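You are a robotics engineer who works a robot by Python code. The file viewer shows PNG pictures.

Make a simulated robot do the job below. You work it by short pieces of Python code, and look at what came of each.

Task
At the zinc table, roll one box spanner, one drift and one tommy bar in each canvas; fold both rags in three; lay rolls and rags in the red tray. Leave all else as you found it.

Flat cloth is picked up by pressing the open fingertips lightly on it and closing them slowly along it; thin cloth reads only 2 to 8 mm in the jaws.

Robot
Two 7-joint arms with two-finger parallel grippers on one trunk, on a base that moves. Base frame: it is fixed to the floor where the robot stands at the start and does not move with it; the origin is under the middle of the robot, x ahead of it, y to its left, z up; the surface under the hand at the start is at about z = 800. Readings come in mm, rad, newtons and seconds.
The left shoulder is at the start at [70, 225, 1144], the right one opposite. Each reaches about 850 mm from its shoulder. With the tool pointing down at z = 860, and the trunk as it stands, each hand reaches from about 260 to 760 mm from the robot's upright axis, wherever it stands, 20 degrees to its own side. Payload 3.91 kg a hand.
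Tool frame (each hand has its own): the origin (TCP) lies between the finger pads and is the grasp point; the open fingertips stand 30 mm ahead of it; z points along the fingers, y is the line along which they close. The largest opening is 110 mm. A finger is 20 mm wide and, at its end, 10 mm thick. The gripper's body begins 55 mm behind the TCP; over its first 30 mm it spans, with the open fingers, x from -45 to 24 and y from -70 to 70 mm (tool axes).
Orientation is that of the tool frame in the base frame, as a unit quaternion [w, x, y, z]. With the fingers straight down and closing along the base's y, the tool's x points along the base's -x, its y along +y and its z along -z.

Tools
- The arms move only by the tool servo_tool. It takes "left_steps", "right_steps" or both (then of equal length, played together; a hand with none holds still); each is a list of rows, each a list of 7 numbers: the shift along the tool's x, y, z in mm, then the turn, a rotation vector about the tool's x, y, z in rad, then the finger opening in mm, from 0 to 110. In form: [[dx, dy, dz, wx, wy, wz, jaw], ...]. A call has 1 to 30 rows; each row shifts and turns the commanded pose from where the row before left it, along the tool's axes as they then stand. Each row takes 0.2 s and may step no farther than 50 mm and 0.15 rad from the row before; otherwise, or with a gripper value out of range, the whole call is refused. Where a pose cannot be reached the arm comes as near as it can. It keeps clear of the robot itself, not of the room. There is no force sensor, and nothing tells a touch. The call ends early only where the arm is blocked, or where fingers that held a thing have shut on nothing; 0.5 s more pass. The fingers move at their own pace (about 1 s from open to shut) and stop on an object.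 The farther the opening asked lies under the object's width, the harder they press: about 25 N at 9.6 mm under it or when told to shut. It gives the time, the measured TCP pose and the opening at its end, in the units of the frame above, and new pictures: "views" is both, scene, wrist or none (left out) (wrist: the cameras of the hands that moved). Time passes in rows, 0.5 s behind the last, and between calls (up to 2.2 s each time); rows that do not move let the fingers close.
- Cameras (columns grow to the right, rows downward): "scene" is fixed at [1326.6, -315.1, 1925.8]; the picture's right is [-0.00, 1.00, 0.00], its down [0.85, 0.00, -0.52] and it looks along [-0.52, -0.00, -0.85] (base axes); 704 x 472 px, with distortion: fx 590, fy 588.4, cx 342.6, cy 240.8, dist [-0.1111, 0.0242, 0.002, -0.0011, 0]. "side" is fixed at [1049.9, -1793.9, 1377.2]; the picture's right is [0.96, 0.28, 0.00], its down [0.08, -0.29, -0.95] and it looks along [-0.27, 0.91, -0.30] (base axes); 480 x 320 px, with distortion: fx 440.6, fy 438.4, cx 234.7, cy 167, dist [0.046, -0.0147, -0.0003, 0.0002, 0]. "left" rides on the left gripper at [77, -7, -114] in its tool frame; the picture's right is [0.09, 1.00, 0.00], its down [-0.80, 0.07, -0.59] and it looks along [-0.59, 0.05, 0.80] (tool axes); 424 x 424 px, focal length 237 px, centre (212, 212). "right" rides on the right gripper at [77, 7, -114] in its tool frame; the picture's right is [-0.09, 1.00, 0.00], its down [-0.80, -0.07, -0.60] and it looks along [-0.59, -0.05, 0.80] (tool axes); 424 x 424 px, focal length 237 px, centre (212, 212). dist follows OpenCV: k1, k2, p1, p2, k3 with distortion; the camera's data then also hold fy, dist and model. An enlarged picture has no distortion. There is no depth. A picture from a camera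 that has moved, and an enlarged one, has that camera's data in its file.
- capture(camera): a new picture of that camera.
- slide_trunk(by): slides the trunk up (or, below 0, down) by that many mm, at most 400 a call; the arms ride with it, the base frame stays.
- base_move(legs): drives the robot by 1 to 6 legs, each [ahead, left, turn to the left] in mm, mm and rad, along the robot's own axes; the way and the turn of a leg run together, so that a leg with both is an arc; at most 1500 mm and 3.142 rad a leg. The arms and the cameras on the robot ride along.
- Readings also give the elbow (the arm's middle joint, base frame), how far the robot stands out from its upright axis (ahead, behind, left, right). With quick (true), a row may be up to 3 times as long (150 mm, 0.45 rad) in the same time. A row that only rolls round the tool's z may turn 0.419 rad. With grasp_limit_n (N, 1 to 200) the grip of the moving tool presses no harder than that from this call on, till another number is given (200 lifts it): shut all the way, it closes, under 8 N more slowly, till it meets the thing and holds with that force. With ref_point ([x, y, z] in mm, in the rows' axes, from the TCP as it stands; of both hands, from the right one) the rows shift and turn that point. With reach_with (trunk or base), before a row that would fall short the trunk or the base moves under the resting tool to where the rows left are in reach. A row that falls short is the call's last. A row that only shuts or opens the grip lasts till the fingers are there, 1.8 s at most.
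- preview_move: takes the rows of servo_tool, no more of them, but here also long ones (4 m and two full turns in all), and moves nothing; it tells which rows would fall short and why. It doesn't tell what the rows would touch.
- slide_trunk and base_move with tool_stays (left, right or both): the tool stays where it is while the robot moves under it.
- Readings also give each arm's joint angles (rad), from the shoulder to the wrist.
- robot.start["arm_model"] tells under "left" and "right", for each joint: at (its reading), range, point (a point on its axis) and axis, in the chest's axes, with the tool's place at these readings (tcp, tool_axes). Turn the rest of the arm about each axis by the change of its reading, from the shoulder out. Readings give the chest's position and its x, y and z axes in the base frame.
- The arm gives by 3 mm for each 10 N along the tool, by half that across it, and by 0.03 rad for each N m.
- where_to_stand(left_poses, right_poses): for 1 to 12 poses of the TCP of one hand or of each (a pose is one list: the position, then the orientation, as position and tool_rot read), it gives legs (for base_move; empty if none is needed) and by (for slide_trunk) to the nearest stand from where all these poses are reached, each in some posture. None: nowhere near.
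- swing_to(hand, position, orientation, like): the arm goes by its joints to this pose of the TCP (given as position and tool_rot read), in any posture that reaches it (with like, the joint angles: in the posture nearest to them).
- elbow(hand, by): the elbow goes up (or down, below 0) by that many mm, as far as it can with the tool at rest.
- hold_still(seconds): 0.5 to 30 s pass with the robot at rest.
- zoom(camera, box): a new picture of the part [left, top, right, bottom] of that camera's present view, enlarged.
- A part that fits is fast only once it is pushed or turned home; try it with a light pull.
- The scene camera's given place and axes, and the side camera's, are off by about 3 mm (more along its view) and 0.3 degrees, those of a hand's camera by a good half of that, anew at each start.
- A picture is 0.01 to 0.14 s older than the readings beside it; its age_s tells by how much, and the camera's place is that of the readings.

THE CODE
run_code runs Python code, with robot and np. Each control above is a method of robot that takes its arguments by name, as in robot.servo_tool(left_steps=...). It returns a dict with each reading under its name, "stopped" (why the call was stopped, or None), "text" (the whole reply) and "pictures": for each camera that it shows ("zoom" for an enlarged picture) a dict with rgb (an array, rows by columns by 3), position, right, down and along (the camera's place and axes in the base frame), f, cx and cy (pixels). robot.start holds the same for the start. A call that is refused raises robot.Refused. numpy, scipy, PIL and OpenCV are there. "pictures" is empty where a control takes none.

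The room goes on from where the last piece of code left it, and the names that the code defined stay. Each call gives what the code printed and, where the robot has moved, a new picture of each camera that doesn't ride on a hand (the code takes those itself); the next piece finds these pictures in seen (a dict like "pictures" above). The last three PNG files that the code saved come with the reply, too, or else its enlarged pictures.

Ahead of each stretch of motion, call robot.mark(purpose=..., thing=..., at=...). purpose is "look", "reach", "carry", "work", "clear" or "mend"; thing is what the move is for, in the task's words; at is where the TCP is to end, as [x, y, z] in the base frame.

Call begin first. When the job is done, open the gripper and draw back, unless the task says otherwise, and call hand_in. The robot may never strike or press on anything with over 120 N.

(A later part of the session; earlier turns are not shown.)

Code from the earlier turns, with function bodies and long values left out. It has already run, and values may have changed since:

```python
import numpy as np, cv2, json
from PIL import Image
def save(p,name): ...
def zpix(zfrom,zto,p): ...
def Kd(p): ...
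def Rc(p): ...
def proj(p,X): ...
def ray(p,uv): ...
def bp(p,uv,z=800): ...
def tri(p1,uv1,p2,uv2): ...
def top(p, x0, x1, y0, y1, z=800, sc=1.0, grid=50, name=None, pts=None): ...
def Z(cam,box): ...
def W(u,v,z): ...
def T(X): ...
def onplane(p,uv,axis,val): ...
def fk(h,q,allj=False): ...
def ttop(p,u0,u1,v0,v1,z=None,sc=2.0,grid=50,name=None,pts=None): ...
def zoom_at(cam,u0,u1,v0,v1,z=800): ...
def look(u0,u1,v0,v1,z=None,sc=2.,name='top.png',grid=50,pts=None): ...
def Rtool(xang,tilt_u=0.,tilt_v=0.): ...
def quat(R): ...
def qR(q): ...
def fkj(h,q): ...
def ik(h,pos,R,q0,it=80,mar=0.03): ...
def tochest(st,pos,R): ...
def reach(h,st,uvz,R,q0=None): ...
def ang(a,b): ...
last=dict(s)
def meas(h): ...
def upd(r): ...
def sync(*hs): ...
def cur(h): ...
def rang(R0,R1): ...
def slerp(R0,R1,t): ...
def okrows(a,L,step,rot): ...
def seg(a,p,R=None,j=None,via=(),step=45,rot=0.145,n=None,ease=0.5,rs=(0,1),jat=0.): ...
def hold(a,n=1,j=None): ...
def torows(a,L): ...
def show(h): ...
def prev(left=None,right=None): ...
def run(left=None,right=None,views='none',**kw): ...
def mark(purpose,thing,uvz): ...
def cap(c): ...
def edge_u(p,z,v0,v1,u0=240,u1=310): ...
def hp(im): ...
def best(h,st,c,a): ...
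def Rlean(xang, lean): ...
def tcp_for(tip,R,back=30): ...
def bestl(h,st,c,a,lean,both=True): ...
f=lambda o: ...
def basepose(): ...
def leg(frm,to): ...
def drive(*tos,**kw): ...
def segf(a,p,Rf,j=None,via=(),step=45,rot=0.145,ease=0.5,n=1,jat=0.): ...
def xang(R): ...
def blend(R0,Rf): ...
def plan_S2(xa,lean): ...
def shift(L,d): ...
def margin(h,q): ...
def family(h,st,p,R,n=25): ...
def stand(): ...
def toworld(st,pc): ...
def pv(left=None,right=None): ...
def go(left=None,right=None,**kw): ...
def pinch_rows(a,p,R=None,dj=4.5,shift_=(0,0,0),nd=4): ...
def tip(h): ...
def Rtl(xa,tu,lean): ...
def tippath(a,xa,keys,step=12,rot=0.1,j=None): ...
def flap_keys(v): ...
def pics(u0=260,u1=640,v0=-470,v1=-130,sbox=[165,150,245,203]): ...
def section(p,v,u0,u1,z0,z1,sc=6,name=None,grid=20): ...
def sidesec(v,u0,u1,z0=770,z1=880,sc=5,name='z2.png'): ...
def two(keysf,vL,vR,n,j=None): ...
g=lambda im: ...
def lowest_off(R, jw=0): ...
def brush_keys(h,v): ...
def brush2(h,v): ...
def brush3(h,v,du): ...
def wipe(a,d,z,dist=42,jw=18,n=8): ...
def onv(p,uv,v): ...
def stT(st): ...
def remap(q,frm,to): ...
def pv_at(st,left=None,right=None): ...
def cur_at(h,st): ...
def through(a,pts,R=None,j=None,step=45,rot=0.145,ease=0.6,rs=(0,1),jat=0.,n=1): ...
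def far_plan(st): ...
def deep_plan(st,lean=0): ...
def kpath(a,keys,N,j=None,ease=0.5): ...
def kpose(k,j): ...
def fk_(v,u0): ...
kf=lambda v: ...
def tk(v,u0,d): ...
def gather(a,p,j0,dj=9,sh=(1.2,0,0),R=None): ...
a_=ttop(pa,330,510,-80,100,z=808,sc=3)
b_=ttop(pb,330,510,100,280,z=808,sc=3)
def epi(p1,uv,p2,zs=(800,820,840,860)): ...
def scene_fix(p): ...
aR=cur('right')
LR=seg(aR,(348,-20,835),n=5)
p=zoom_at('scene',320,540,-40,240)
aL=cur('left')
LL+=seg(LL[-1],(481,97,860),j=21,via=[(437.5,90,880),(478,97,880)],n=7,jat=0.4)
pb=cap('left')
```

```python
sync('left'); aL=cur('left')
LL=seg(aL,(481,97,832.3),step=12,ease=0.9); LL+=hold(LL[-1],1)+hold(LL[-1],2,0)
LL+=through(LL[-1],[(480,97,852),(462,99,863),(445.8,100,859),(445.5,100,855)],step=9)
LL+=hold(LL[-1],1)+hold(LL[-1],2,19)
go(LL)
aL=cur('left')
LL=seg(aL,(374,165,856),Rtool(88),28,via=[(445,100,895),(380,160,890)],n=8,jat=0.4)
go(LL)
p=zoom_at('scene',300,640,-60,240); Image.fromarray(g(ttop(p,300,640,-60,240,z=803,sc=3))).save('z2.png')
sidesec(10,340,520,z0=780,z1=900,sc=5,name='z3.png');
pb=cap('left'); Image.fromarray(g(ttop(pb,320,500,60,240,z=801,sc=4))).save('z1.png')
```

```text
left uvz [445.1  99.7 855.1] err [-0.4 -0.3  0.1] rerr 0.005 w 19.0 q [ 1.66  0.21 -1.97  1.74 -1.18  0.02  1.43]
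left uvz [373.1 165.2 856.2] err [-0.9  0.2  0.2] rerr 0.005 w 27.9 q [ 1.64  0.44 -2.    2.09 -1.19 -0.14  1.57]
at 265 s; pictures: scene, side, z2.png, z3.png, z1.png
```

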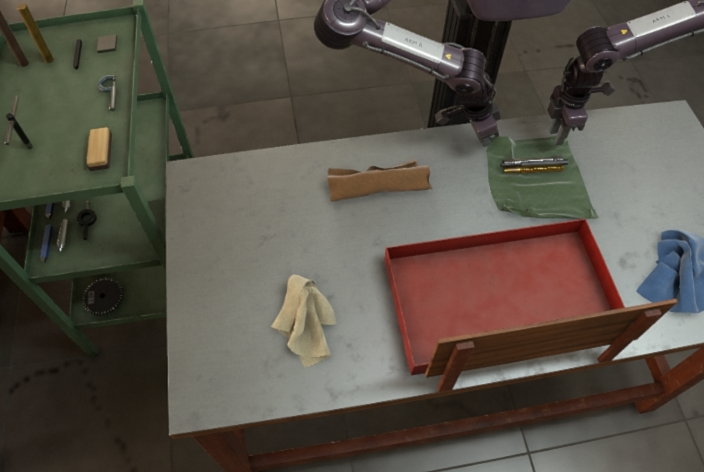

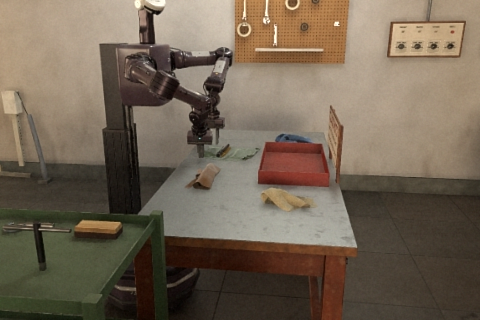

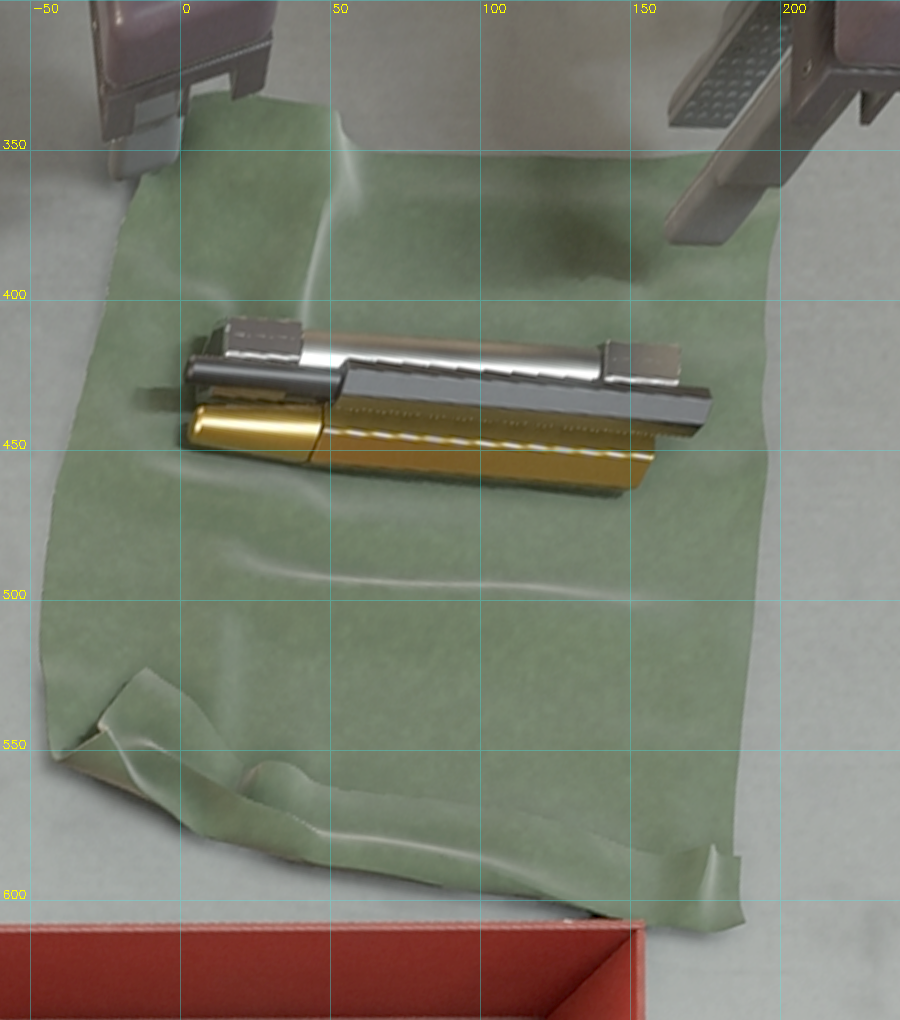

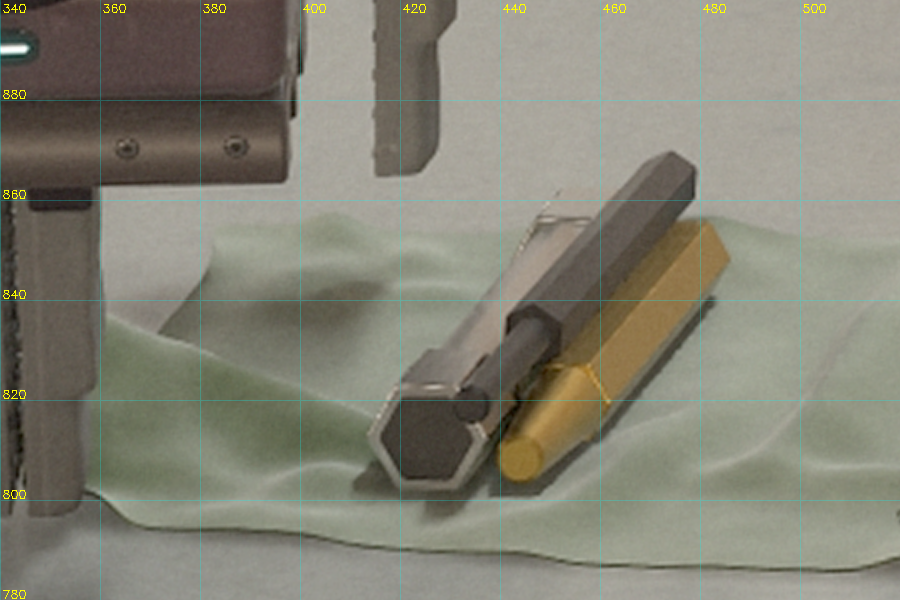

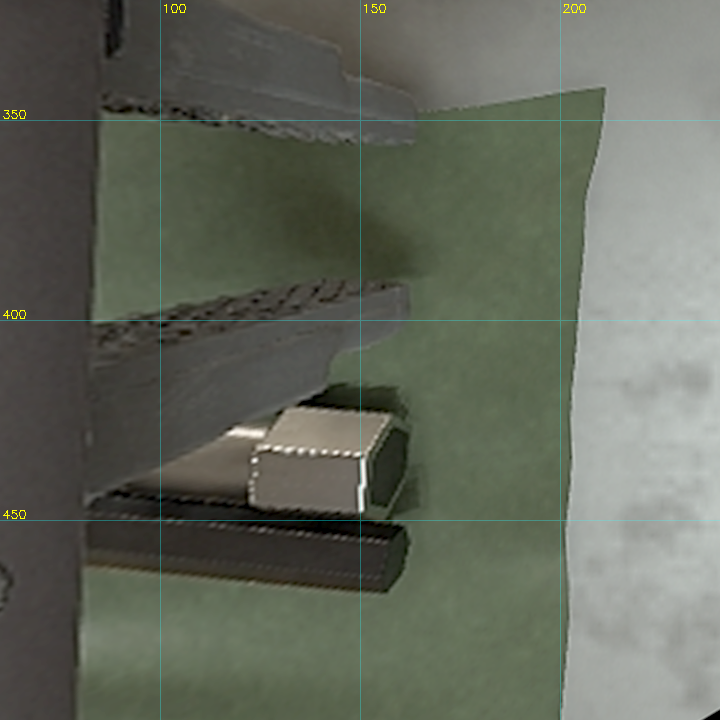

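```python
sync('left'); aL=cur('left')
aL=(aL[0],aL[1],aL[2])
LL=seg(aL,(365.5,165,845),j=23,n=2); LL+=pinch_rows(LL[-1],(365.5,165,829.3),dj=4,shift_=(8,0,0),nd=3)
go(LL)
assert last['left_width']>0.8
tR=tip('right'); print(tR)
KL=[(373.5,165,799.3,0,0,88),(380,165,826,-3,-1,88),(397,165,845,-10,-3,88),(418,165,851,-20,-6,88),(436,165,847,-29,-8,88),(448,165,840,-35,-10,88)]
KR=[(tR[0],tR[1],tR[2],0,-20,275),(358,-12,834,-3,-17,273),(382,-14,858,-10,-14,270),(412,-16,864,-20,-12,268),(442,-18,852,-29,-10,266),(458,-19,828,-35,-10,265)]
LL=tippath(cur('left'),90,KL,step=(15,)); LR=tippath(cur('right'),270,KR,step=(15,))
mark('work','green canvas',(LL[-1][0]+LR[-1][0])/2)
go(LL,LR)
sidesec(0,360,540,z0=780,z1=900,sc=5,name='z3.png');
pa=Z('right',[110,60,310,240]);pb=Z('left',[110,60,310,240])
Image.fromarray(g(np.hstack([pa['rgb'],pb['rgb']]))).save('z1.png')
p=zoom_at('scene',380,520,-60,240); Image.fromarray(g(p['rgb'])).save('z2.png')
```

```text
left uvz [373.4 164.4 831. ] err [-0.1 -0.6  1.7] rerr 0.005 w 2.0 q [ 1.59  0.43 -2.03  2.04 -1.15 -0.19  1.53]
[346.38761216  -8.86672206 806.87351448]
left uvz [465.9 170.6 863.4] err [ 0.8  0.4 -0.7] rerr 0.009 w 2.0 q [ 1.62  0.27 -2.11  1.28 -1.25  0.8   0.98]
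right uvz [474.3 -22.8 852.3] err [-0.2  1.4 -0.2] rerr 0.009 w 1.7 q [ 1.62  0.31 -2.16  1.26 -1.25  0.8   1.03]
at 272 s; pictures: scene, side, z3.png, z1.png, z2.png
```

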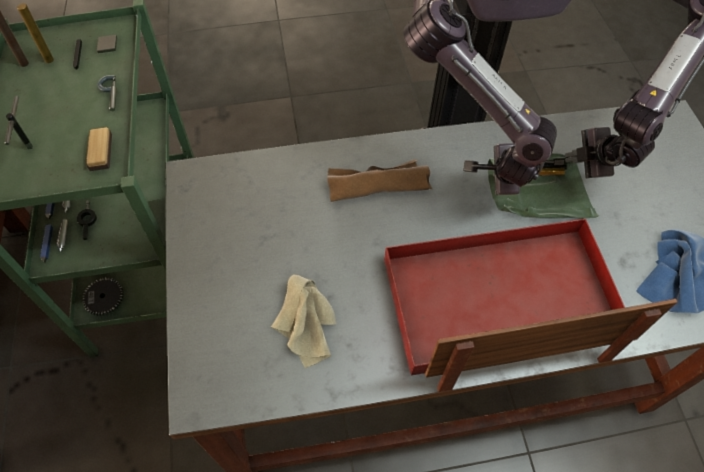

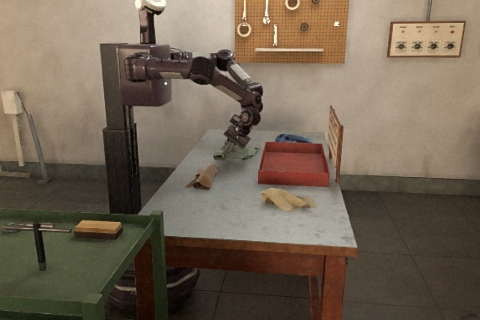

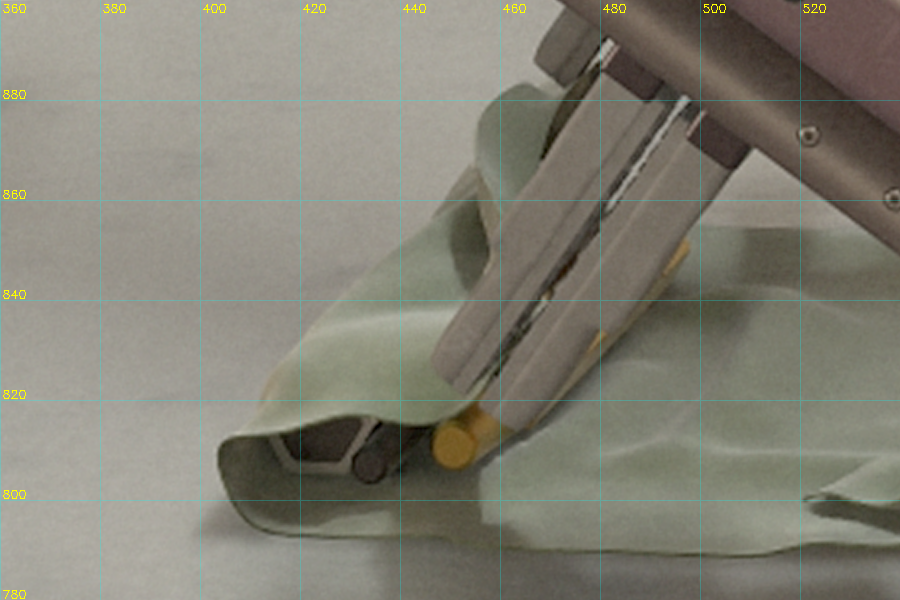

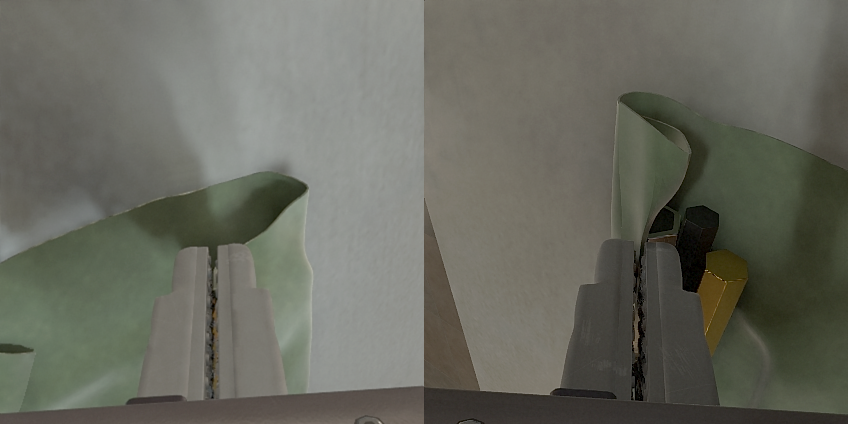

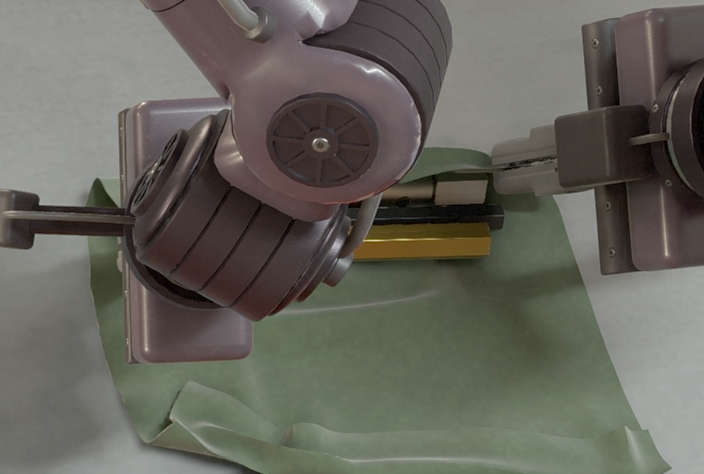

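```python
KL=[(448,165,840,-35,-10,88),(476,165,835,-36,-10,88)]
KR=[(458,-19,828,-35,-10,265),(473,-19,821,-36,-10,265)]
LL=tippath(cur('left'),90,KL,step=(5,)); LR=tippath(cur('right'),270,KR,step=(5,))
go(LL,LR)
sidesec(0,380,560,z0=780,z1=900,sc=5,name='z3.png');
pa=Z('right',[110,60,310,240]);pb=Z('left',[110,60,310,240])
Image.fromarray(g(np.hstack([pa['rgb'],pb['rgb']]))).save('z1.png')
p=zoom_at('scene',380,520,-60,240); Image.fromarray(g(p['rgb'])).save('z2.png')
```

```text
left uvz [495.1 170.6 858.7] err [ 1.6  0.4 -0.1] rerr 0.007 w 2.0 q [ 1.61  0.14 -2.22  1.06 -1.29  0.95  0.86]
right uvz [489.7 -23.6 845.1] err [-0.3  0.6 -0.1] rerr 0.006 w 1.7 q [ 1.6   0.24 -2.22  1.13 -1.26  0.88  0.96]
at 274 s; pictures: scene, side, z3.png, z1.png, z2.png
```

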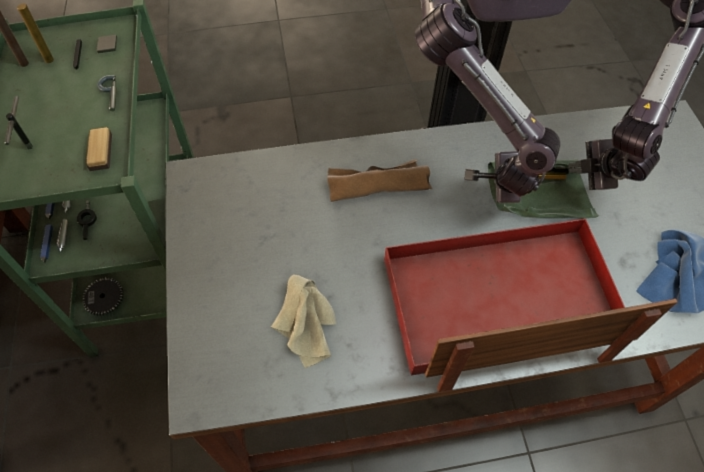

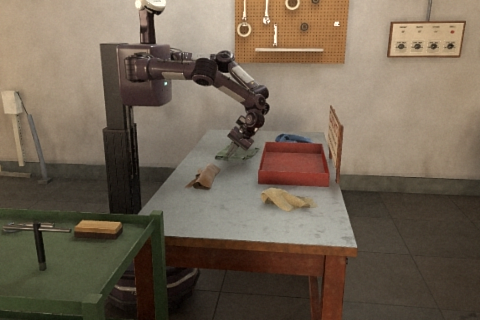

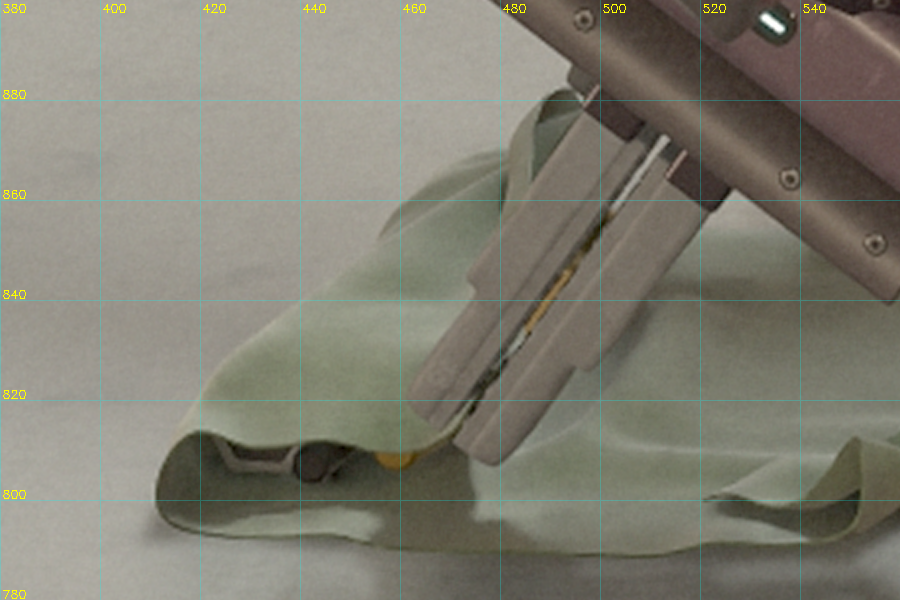

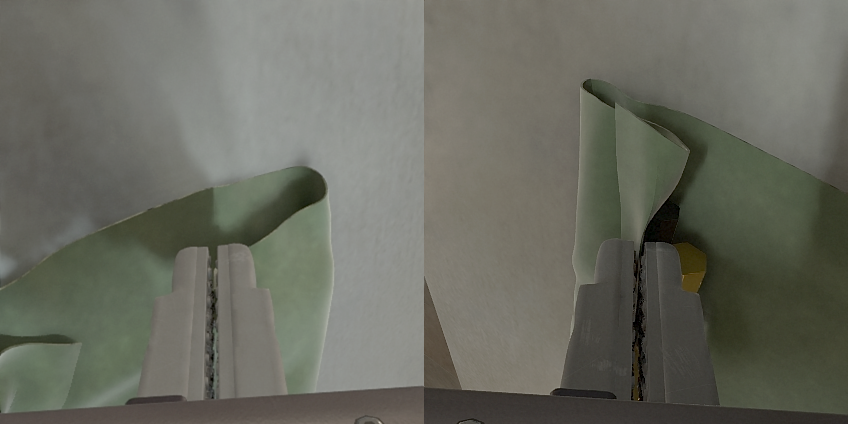

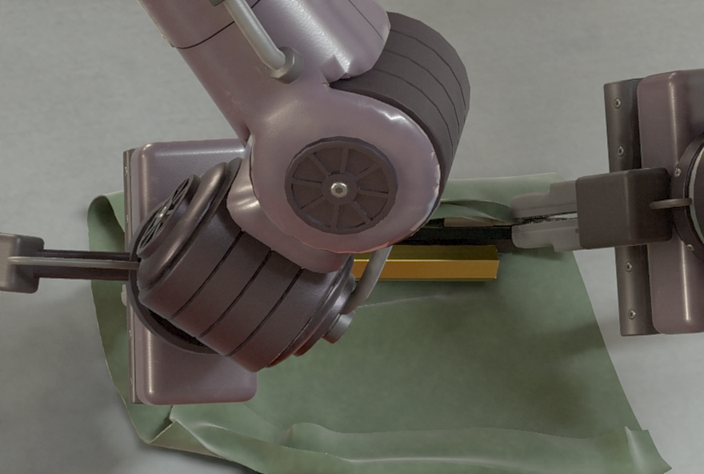

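```python
LL=hold(cur('left'),2,14); LR=hold(cur('right'),2,14)
LL+=tippath(LL[-1],90,[(476,165,835,-36,-10,88),(497,166,838,-32,-9,84),(550,172,845,-15,-5,60),(595,180,832,0,0,20)],step=(11,),j=14)
LR+=tippath(LR[-1],270,[(473,-19,821,-36,-10,265),(492,-18,830,-32,-9,265),(525,-10,842,-15,-5,258),(556,0,834,0,0,245)],step=(11,),j=14)
LL[-5:]=[(q[0],q[1],26) for q in LL[-5:]]; LR[-5:]=[(q[0],q[1],32) for q in LR[-5:]]
mark('reach','green canvas',(575,90,835))
go(LL,LR)
sidesec(0,400,620,z0=780,z1=900,sc=4.4,name='z3.png');
pa=cap('right');pb=cap('left')
a_=ttop(pa,480,630,-70,80,z=808,sc=4,grid=25);b_=ttop(pb,480,630,100,250,z=806,sc=4,grid=25)
Image.fromarray(g(np.hstack([a_,b_]))).save('z1.png')
p=zoom_at('scene',400,630,-60,240); Image.fromarray(g(p['rgb'])).save('z2.png')
```

```text
Traceback (most recent call last):
  File "code100", line 7, in <module>
    go(LL,LR)
    ~~^^^^^^^
  File "code30", line 12, in go
    return run(left,right,**kw)
  File "code10", line 57, in run
    r=upd(robot.servo_tool(views=views if i+sz>=N else 'none',**a,**kw))
          ~~~~~~~~~~~~~~~~^^^^^^^^^^^^^^^^^^^^^^^^^^^^^^^^^^^^^^^^^^^^^
Refused: row 8 steps farther than a row can; nothing moved
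at 274 s; pictures: scene, side
```

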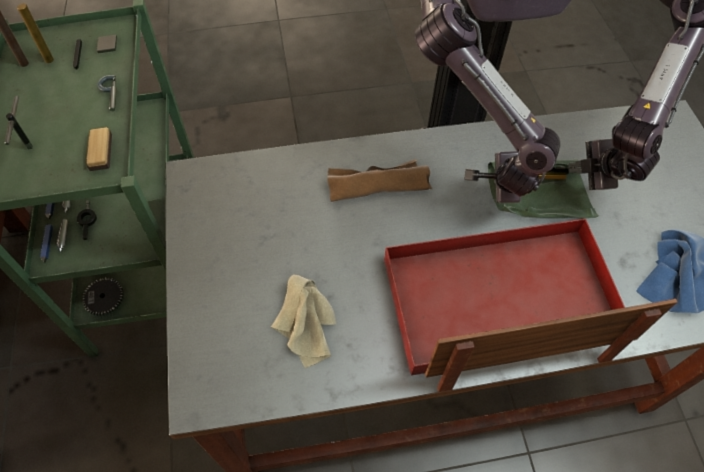

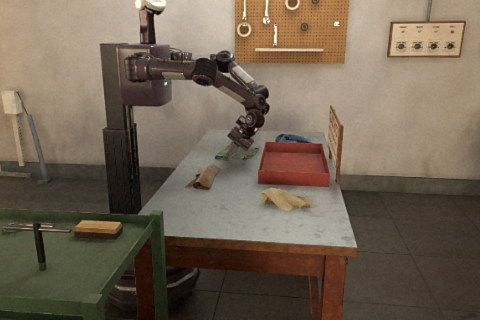

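```python
def tp2(h,a,keys,n,j):
    while True:
        L=tippath(a,90 if h=='left' else 270,keys,step=(n,),j=j)
        if okrows(a,L,48,0.148): return L
        n+=1
LL=hold(cur('left'),2,14); LR=hold(cur('right'),2,14)
LL+=tp2('left',LL[-1],[(476,165,835,-36,-10,88),(497,166,838,-32,-9,78),(550,172,845,-15,-5,46),(595,180,832,0,0,15)],11,14)
LR+=tp2('right',LR[-1],[(473,-19,821,-36,-10,265),(492,-18,830,-32,-9,265),(525,-10,842,-15,-5,258),(556,0,834,0,0,245)],len(LL)-2,14)
LL[-6:]=[(q[0],q[1],26) for q in LL[-6:]]; LR[-6:]=[(q[0],q[1],32) for q in LR[-6:]]
go(LL,LR)
sidesec(0,400,620,z0=780,z1=900,sc=4.4,name='z3.png');
pa=cap('right');pb=cap('left')
a_=ttop(pa,480,630,-70,80,z=808,sc=4,grid=25);b_=ttop(pb,480,630,100,250,z=806,sc=4,grid=25)
Image.fromarray(g(np.hstack([a_,b_]))).save('z1.png')
p=zoom_at('scene',400,630,-60,240); Image.fromarray(g(p['rgb'])).save('z2.png')
```

```text
left uvz [596.1 181.  861.5] err [ 1.1  1.  -0.5] rerr 0.003 w 25.9 q [ 1.76  0.2  -2.22  1.28 -1.02  0.34 -0.19]
right uvz [5.553e+02 3.000e-01 8.639e+02] err [-0.7  0.3 -0.1] rerr 0.004 w 31.7 q [ 1.7   0.32 -2.05  1.45 -1.15  0.17  1.57]
at 278 s; pictures: scene, side, z3.png, z1.png, z2.png
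```

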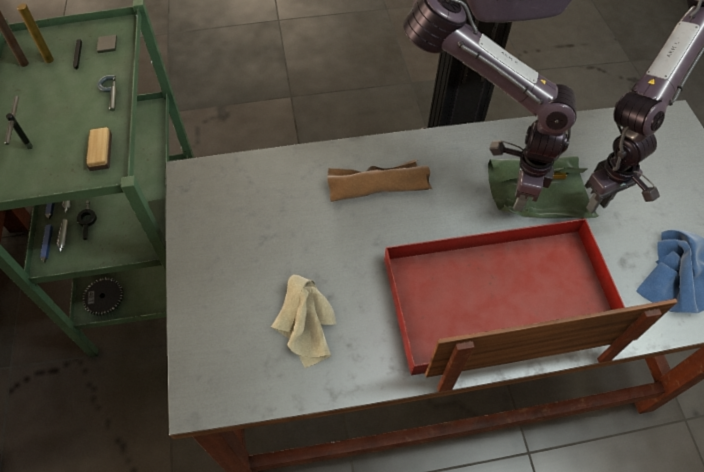

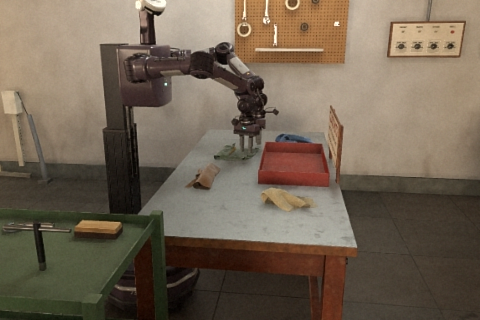

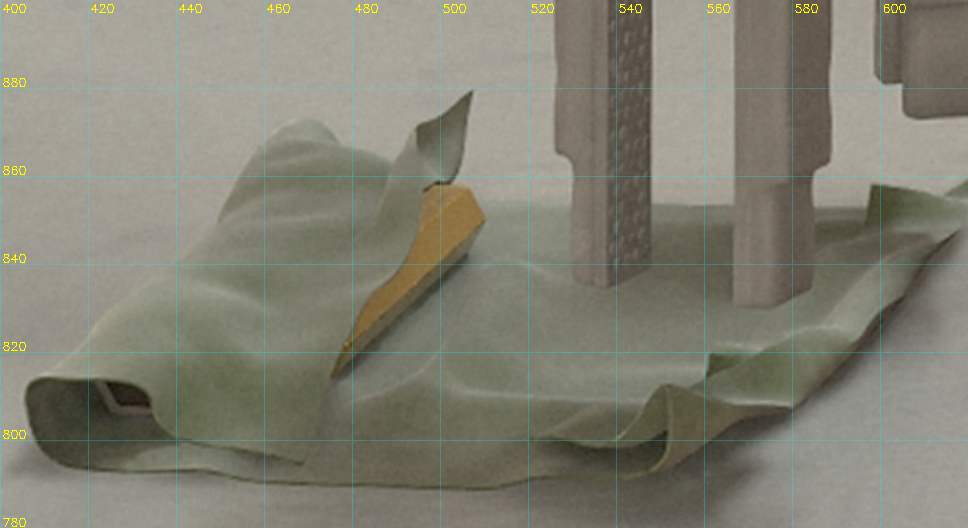

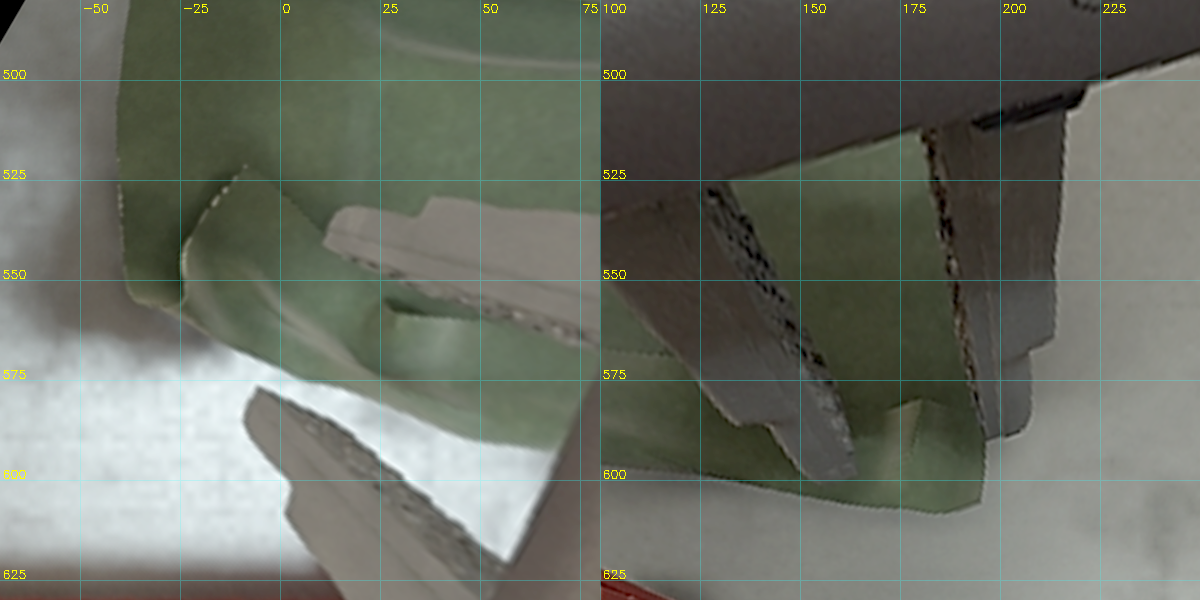

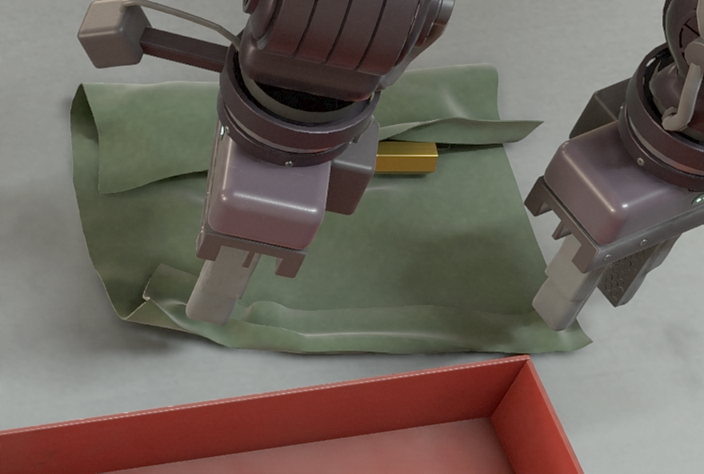

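```python
def airpinch(a,p,R,j0,sh=(1.2,0,0),dj=5,n=3):
    L=seg(a,p,R,j0,step=14,ease=0.9,n=n); q=L[-1]; L+=hold(q,1)
    for i,j in enumerate(list(np.arange(j0-dj,3,-dj))+[0]): L.append((q[0]+np.array(sh)*(i+1),q[1],float(j)))
    return L+hold(L[-1],2)
sync()
LL=airpinch(cur('left'),(588,177.5,833),Rtool(-5),22,sh=(0,-1.0,0),n=4); LR=airpinch(cur('right'),(542,-14,834.3),Rtool(245),27,sh=(-1.0,0.4,0),n=4)
go(LL,LR)
pa=Z('right',[110,60,310,240]);pb=Z('left',[110,60,310,240])
Image.fromarray(g(np.hstack([pa['rgb'],pb['rgb']]))).save('z1.png')
```

```text
left uvz [587.8 174.3 832.9] err [-0.2  0.8 -0.1] rerr 0.003 w 2.0 q [ 1.69  0.18 -2.21  1.26 -1.    0.29 -0.53]
right uvz [536.5 -12.8 834.2] err [-0.5 -0.8 -0.1] rerr 0.007 w 1.8 q [ 1.65  0.38 -2.07  1.51 -1.1   0.1   1.58]
at 281 s; pictures: scene, side, z1.png
```

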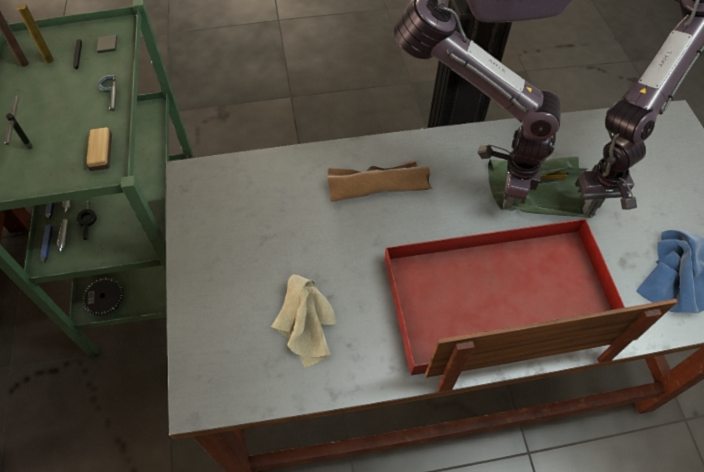

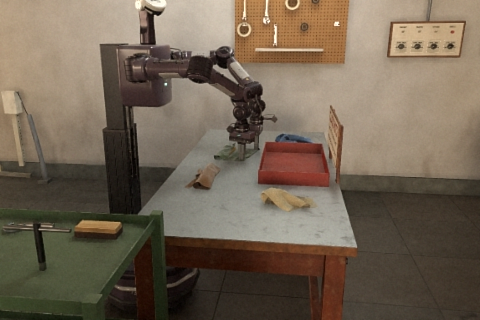

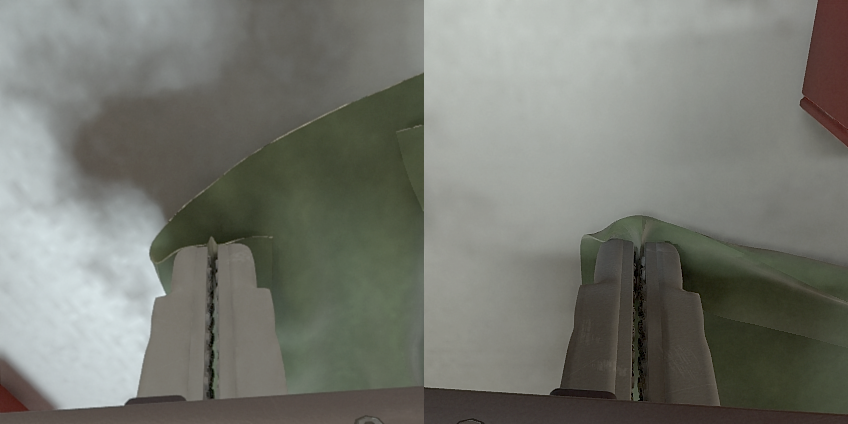

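```python
KL=[(588,173.5,803,0,0,-5),(590,175,850,0,0,-5),(555,178,905,0,0,-5),(495,181,932,0,0,-5),(432,183,918,0,0,-5),(388,184,878,0,0,-5),(373,184,840,0,0,-5),(378,184,810,0,0,-5)]
KR=[(537,-12.5,804.3,0,0,245),(555,-18,848,0,0,248),(528,-21,895,0,0,252),(474,-20,918,0,0,256),(418,-17,905,0,0,260),(382,-15,870,0,0,263),(370,-14,838,0,0,265),(375,-14,810,0,0,265)]
LL=tp2('left',cur('left'),KL,22,0); LR=tp2('right',cur('right'),KR,22,0)
mark('work','green canvas',(376,85,840))
go(LL[:11],LR[:11])
p=zoom_at('scene',400,600,-60,300,z=850); Image.fromarray(g(p['rgb'])).save('z2.png')
sidesec(0,380,600,z0=780,z1=980,sc=4,name='z3.png');
```

```text
left uvz [486.5 181.6 962.1] err [-0.3  0.3  0.4] rerr 0.004 w 2.0 q [ 1.99  0.45 -2.04  1.86 -1.2   0.28 -0.28]
right uvz [469.1 -19.6 948.3] err [-0.2  0.2  0.4] rerr 0.009 w 1.8 q [ 1.91  0.55 -1.98  1.93 -1.25  0.19  1.6 ]
at 283 s; pictures: scene, side, z2.png, z3.png
```

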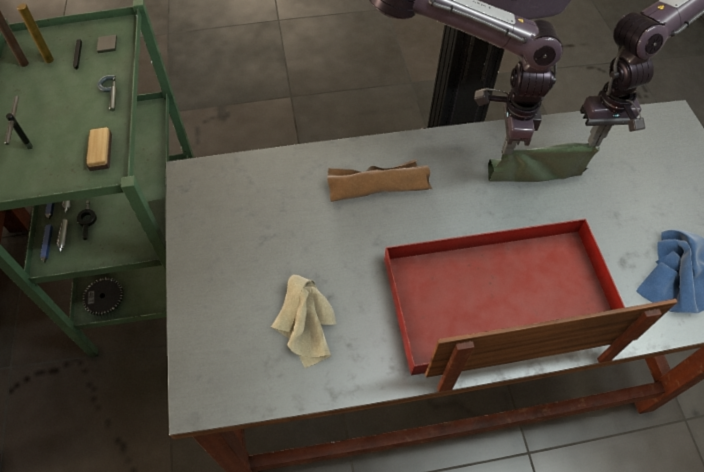

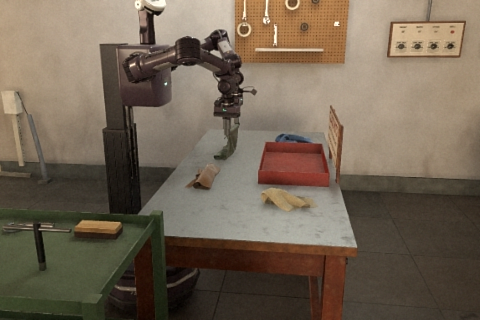

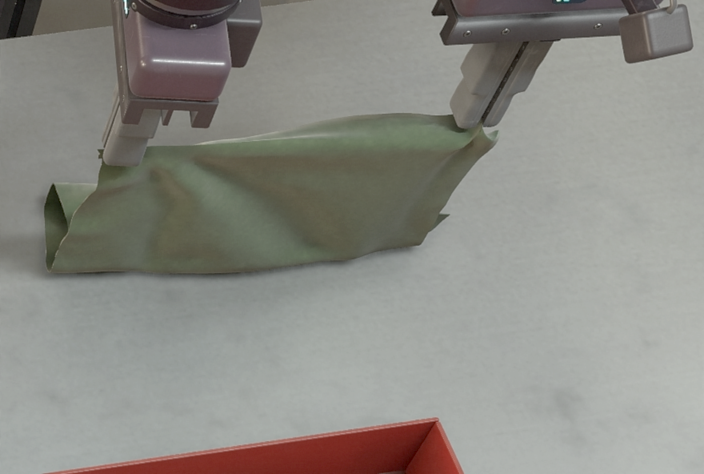

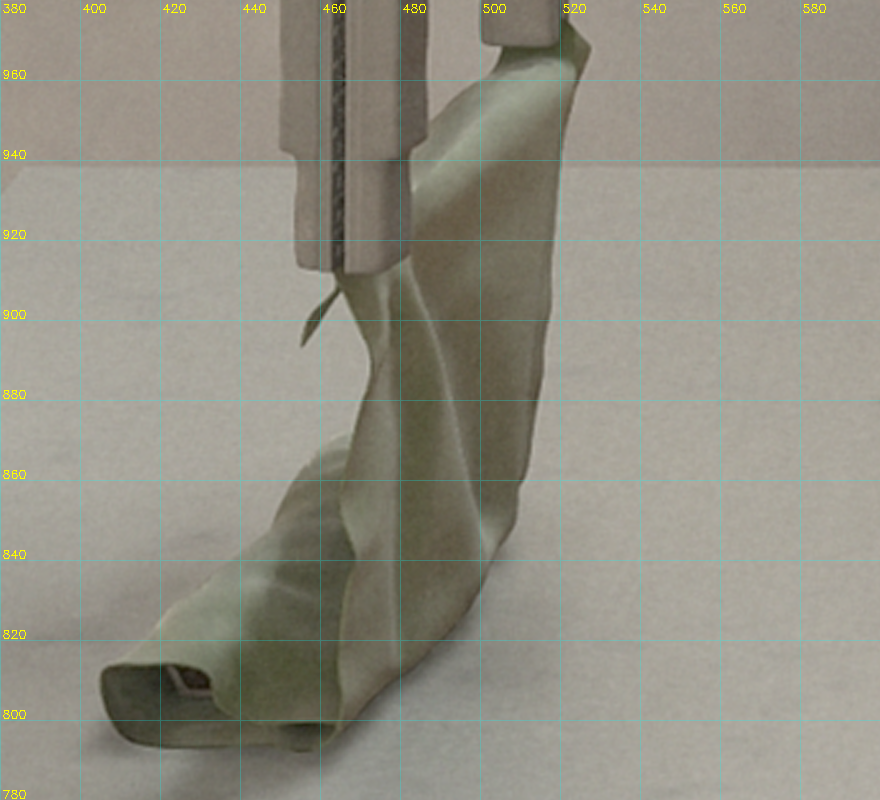

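```python
LL2=LL[11:]; LR2=[(q[0]+np.array([7,0,0])*min(1,(i+1)/6),q[1],q[2]) for i,q in enumerate(LR[11:])]
LL2=[(q[0]+np.array([5,0,0])*min(1,(i+1)/6),q[1],q[2]) for i,q in enumerate(LL2)]
go(LL2,LR2)
p=zoom_at('scene',330,530,-60,240); Image.fromarray(g(ttop(p,330,530,-60,240,z=806,sc=3.2))).save('z2.png')
sidesec(0,340,520,z0=780,z1=900,sc=5,name='z3.png');
```

```text
left uvz [382.9 184.1 839.4] err [-0.1  0.1 -0.6] rerr 0.003 w 2.0 q [ 1.74  0.44 -2.17  2.08 -1.03 -0.11 -0.09]
right uvz [381.2 -14.1 839.6] err [-0.8 -0.1 -0.4] rerr 0.008 w 1.8 q [ 1.7   0.51 -2.13  2.1  -1.08 -0.14  1.61]
at 286 s; pictures: scene, side, z2.png, z3.png
```

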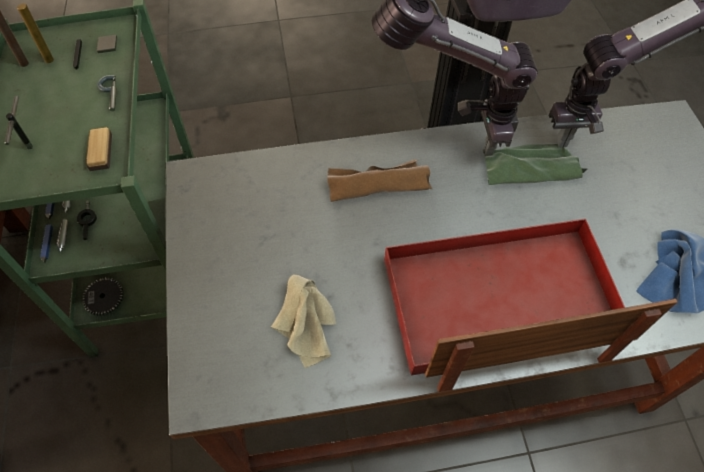

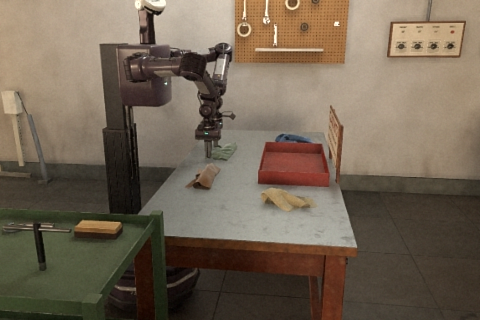

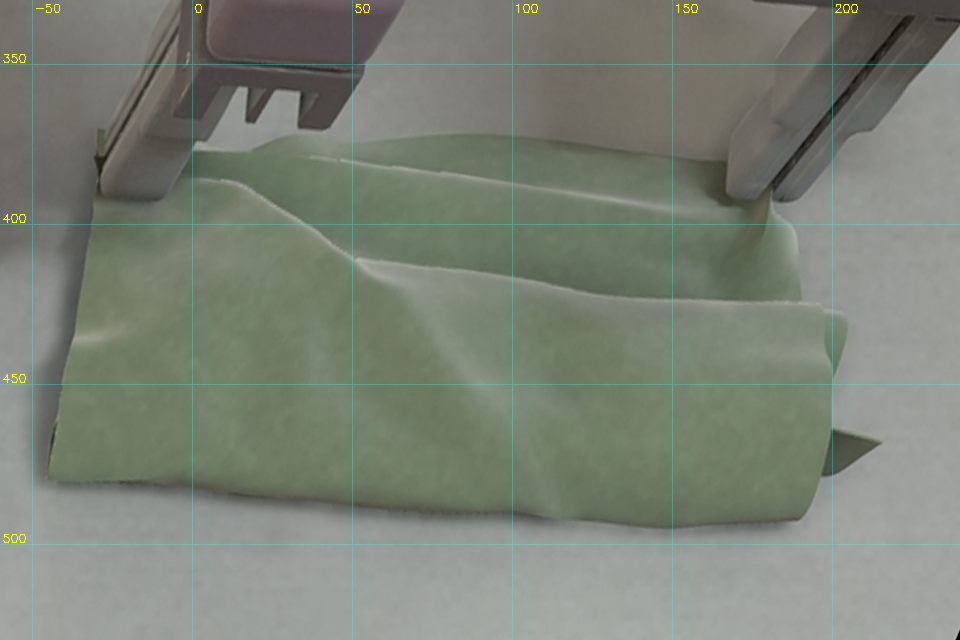

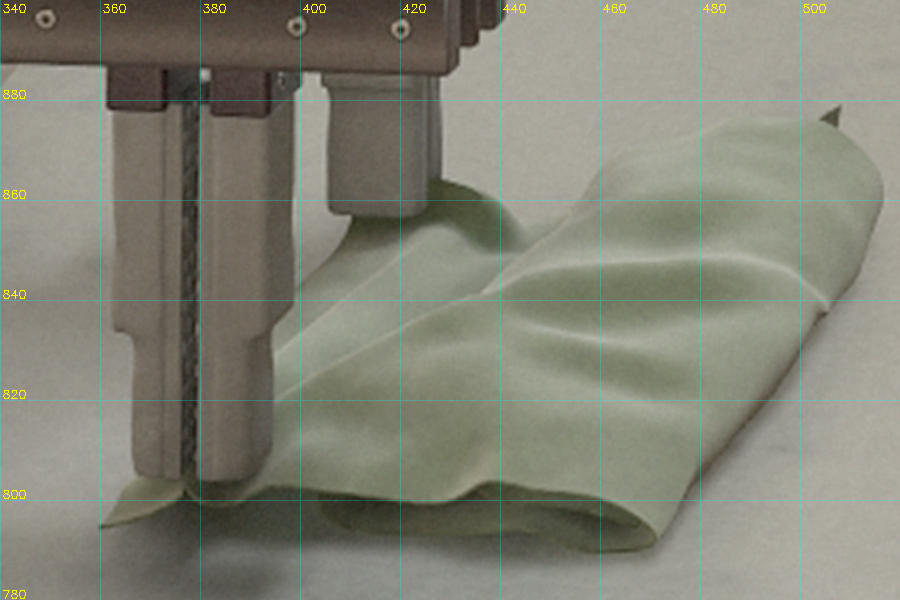

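```python
print(cur('left'), cur('right'))
```

```text
(array([383., 184., 840.]), array([[ 0.99720875,  0.07466399,  0.        ],
       [ 0.07466399, -0.99720875,  0.        ],
       [ 0.        ,  0.        , -1.        ]]), 0) (array([382., -14., 840.]), array([[ 0.07466399, -0.99720875,  0.        ],
       [-0.99720875, -0.07466399,  0.        ],
       [ 0.        ,  0.        , -1.        ]]), 0)
at 286 s; pictures: none, as the robot has not moved
```

```python
p=cap('scene'); save(p,'s.png')
look(300,620,-120,280,z=810,sc=2.2,name='top.png')
p=cap('left'); save(p,'l.png')
```

```text
at 286 s; pictures: s.png, top.png, l.png
```

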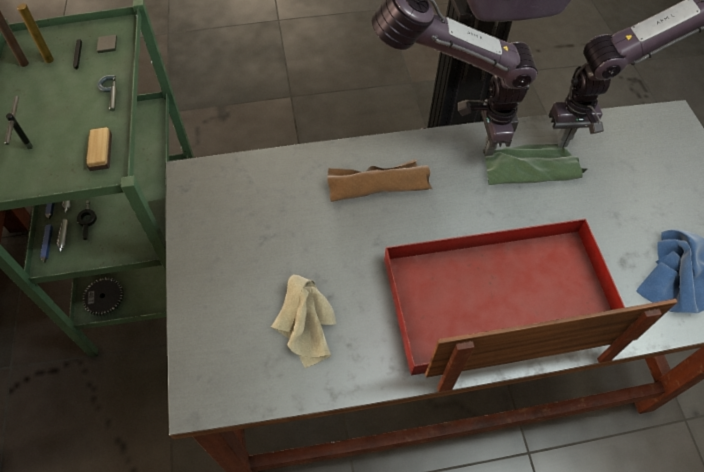

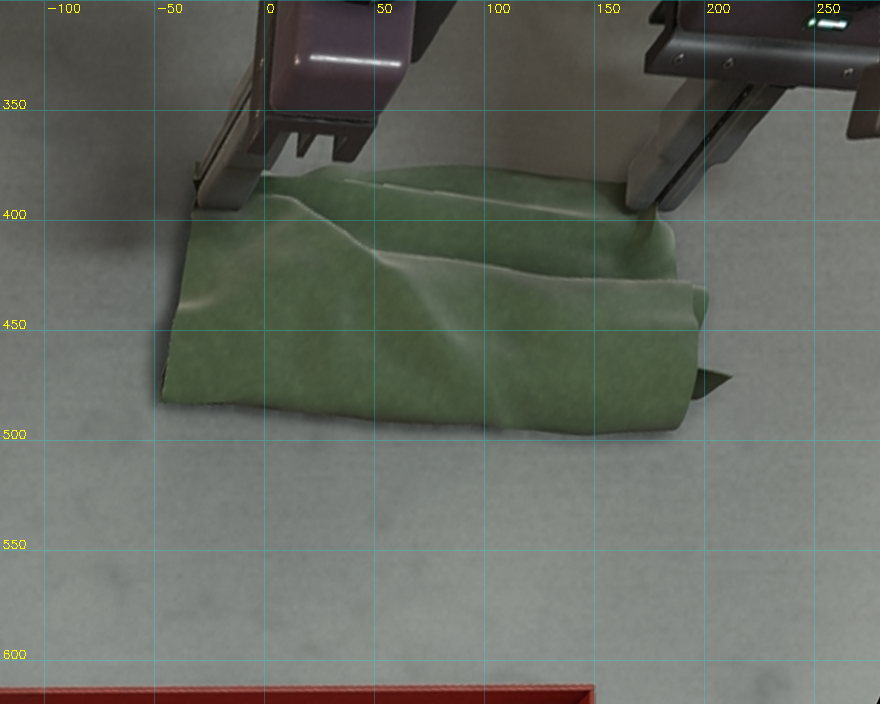

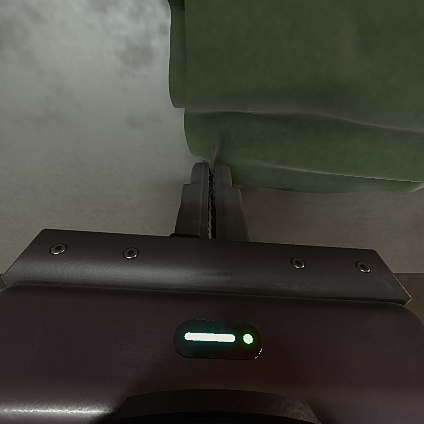

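```python
p=zoom_at('scene',600,900,-660,-400); save(p,'z1.png'); ttop(p,600,900,-660,-400,805,3,50,'top.png')
p2=Z('scene',[610,200,704,330]); save(p2,'z2.png')
```

```text
at 286 s; pictures: z1.png, top.png, z2.png
```

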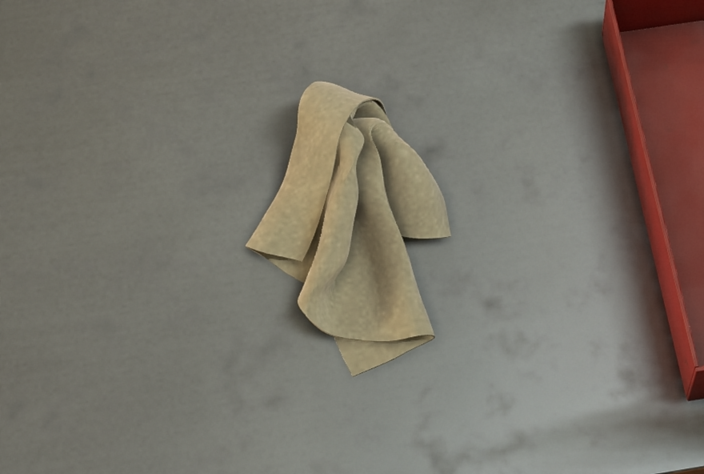

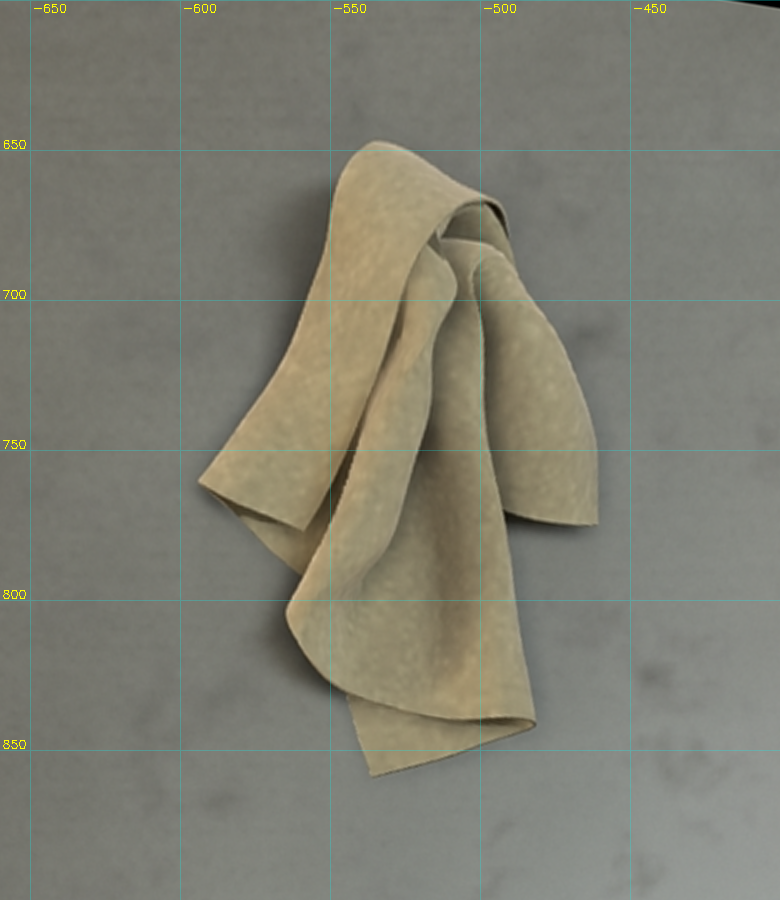

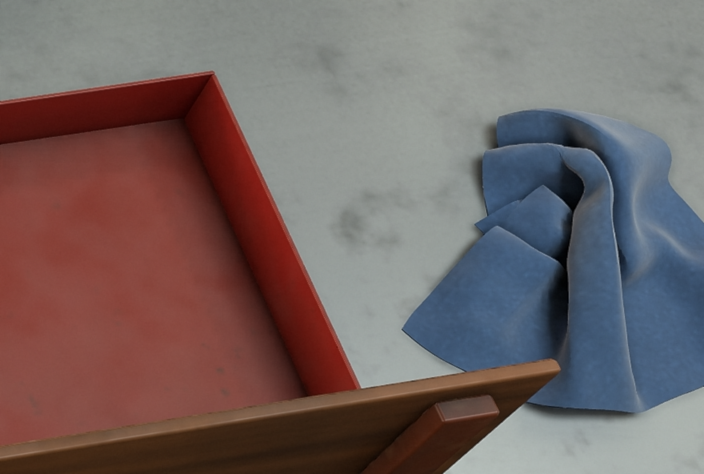

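```python
p=zoom_at('side',620,920,150,560,z=830); save(p,'z1.png')
p=cap('right'); save(p,'r.png')
p=cap('side'); save(p,'s.png')
print(stand())
```

```text
(np.float64(33.7), np.float64(88.5), np.float64(-0.06), np.float64(72.29999999999995))
at 286 s; pictures: z1.png, r.png, s.png
```

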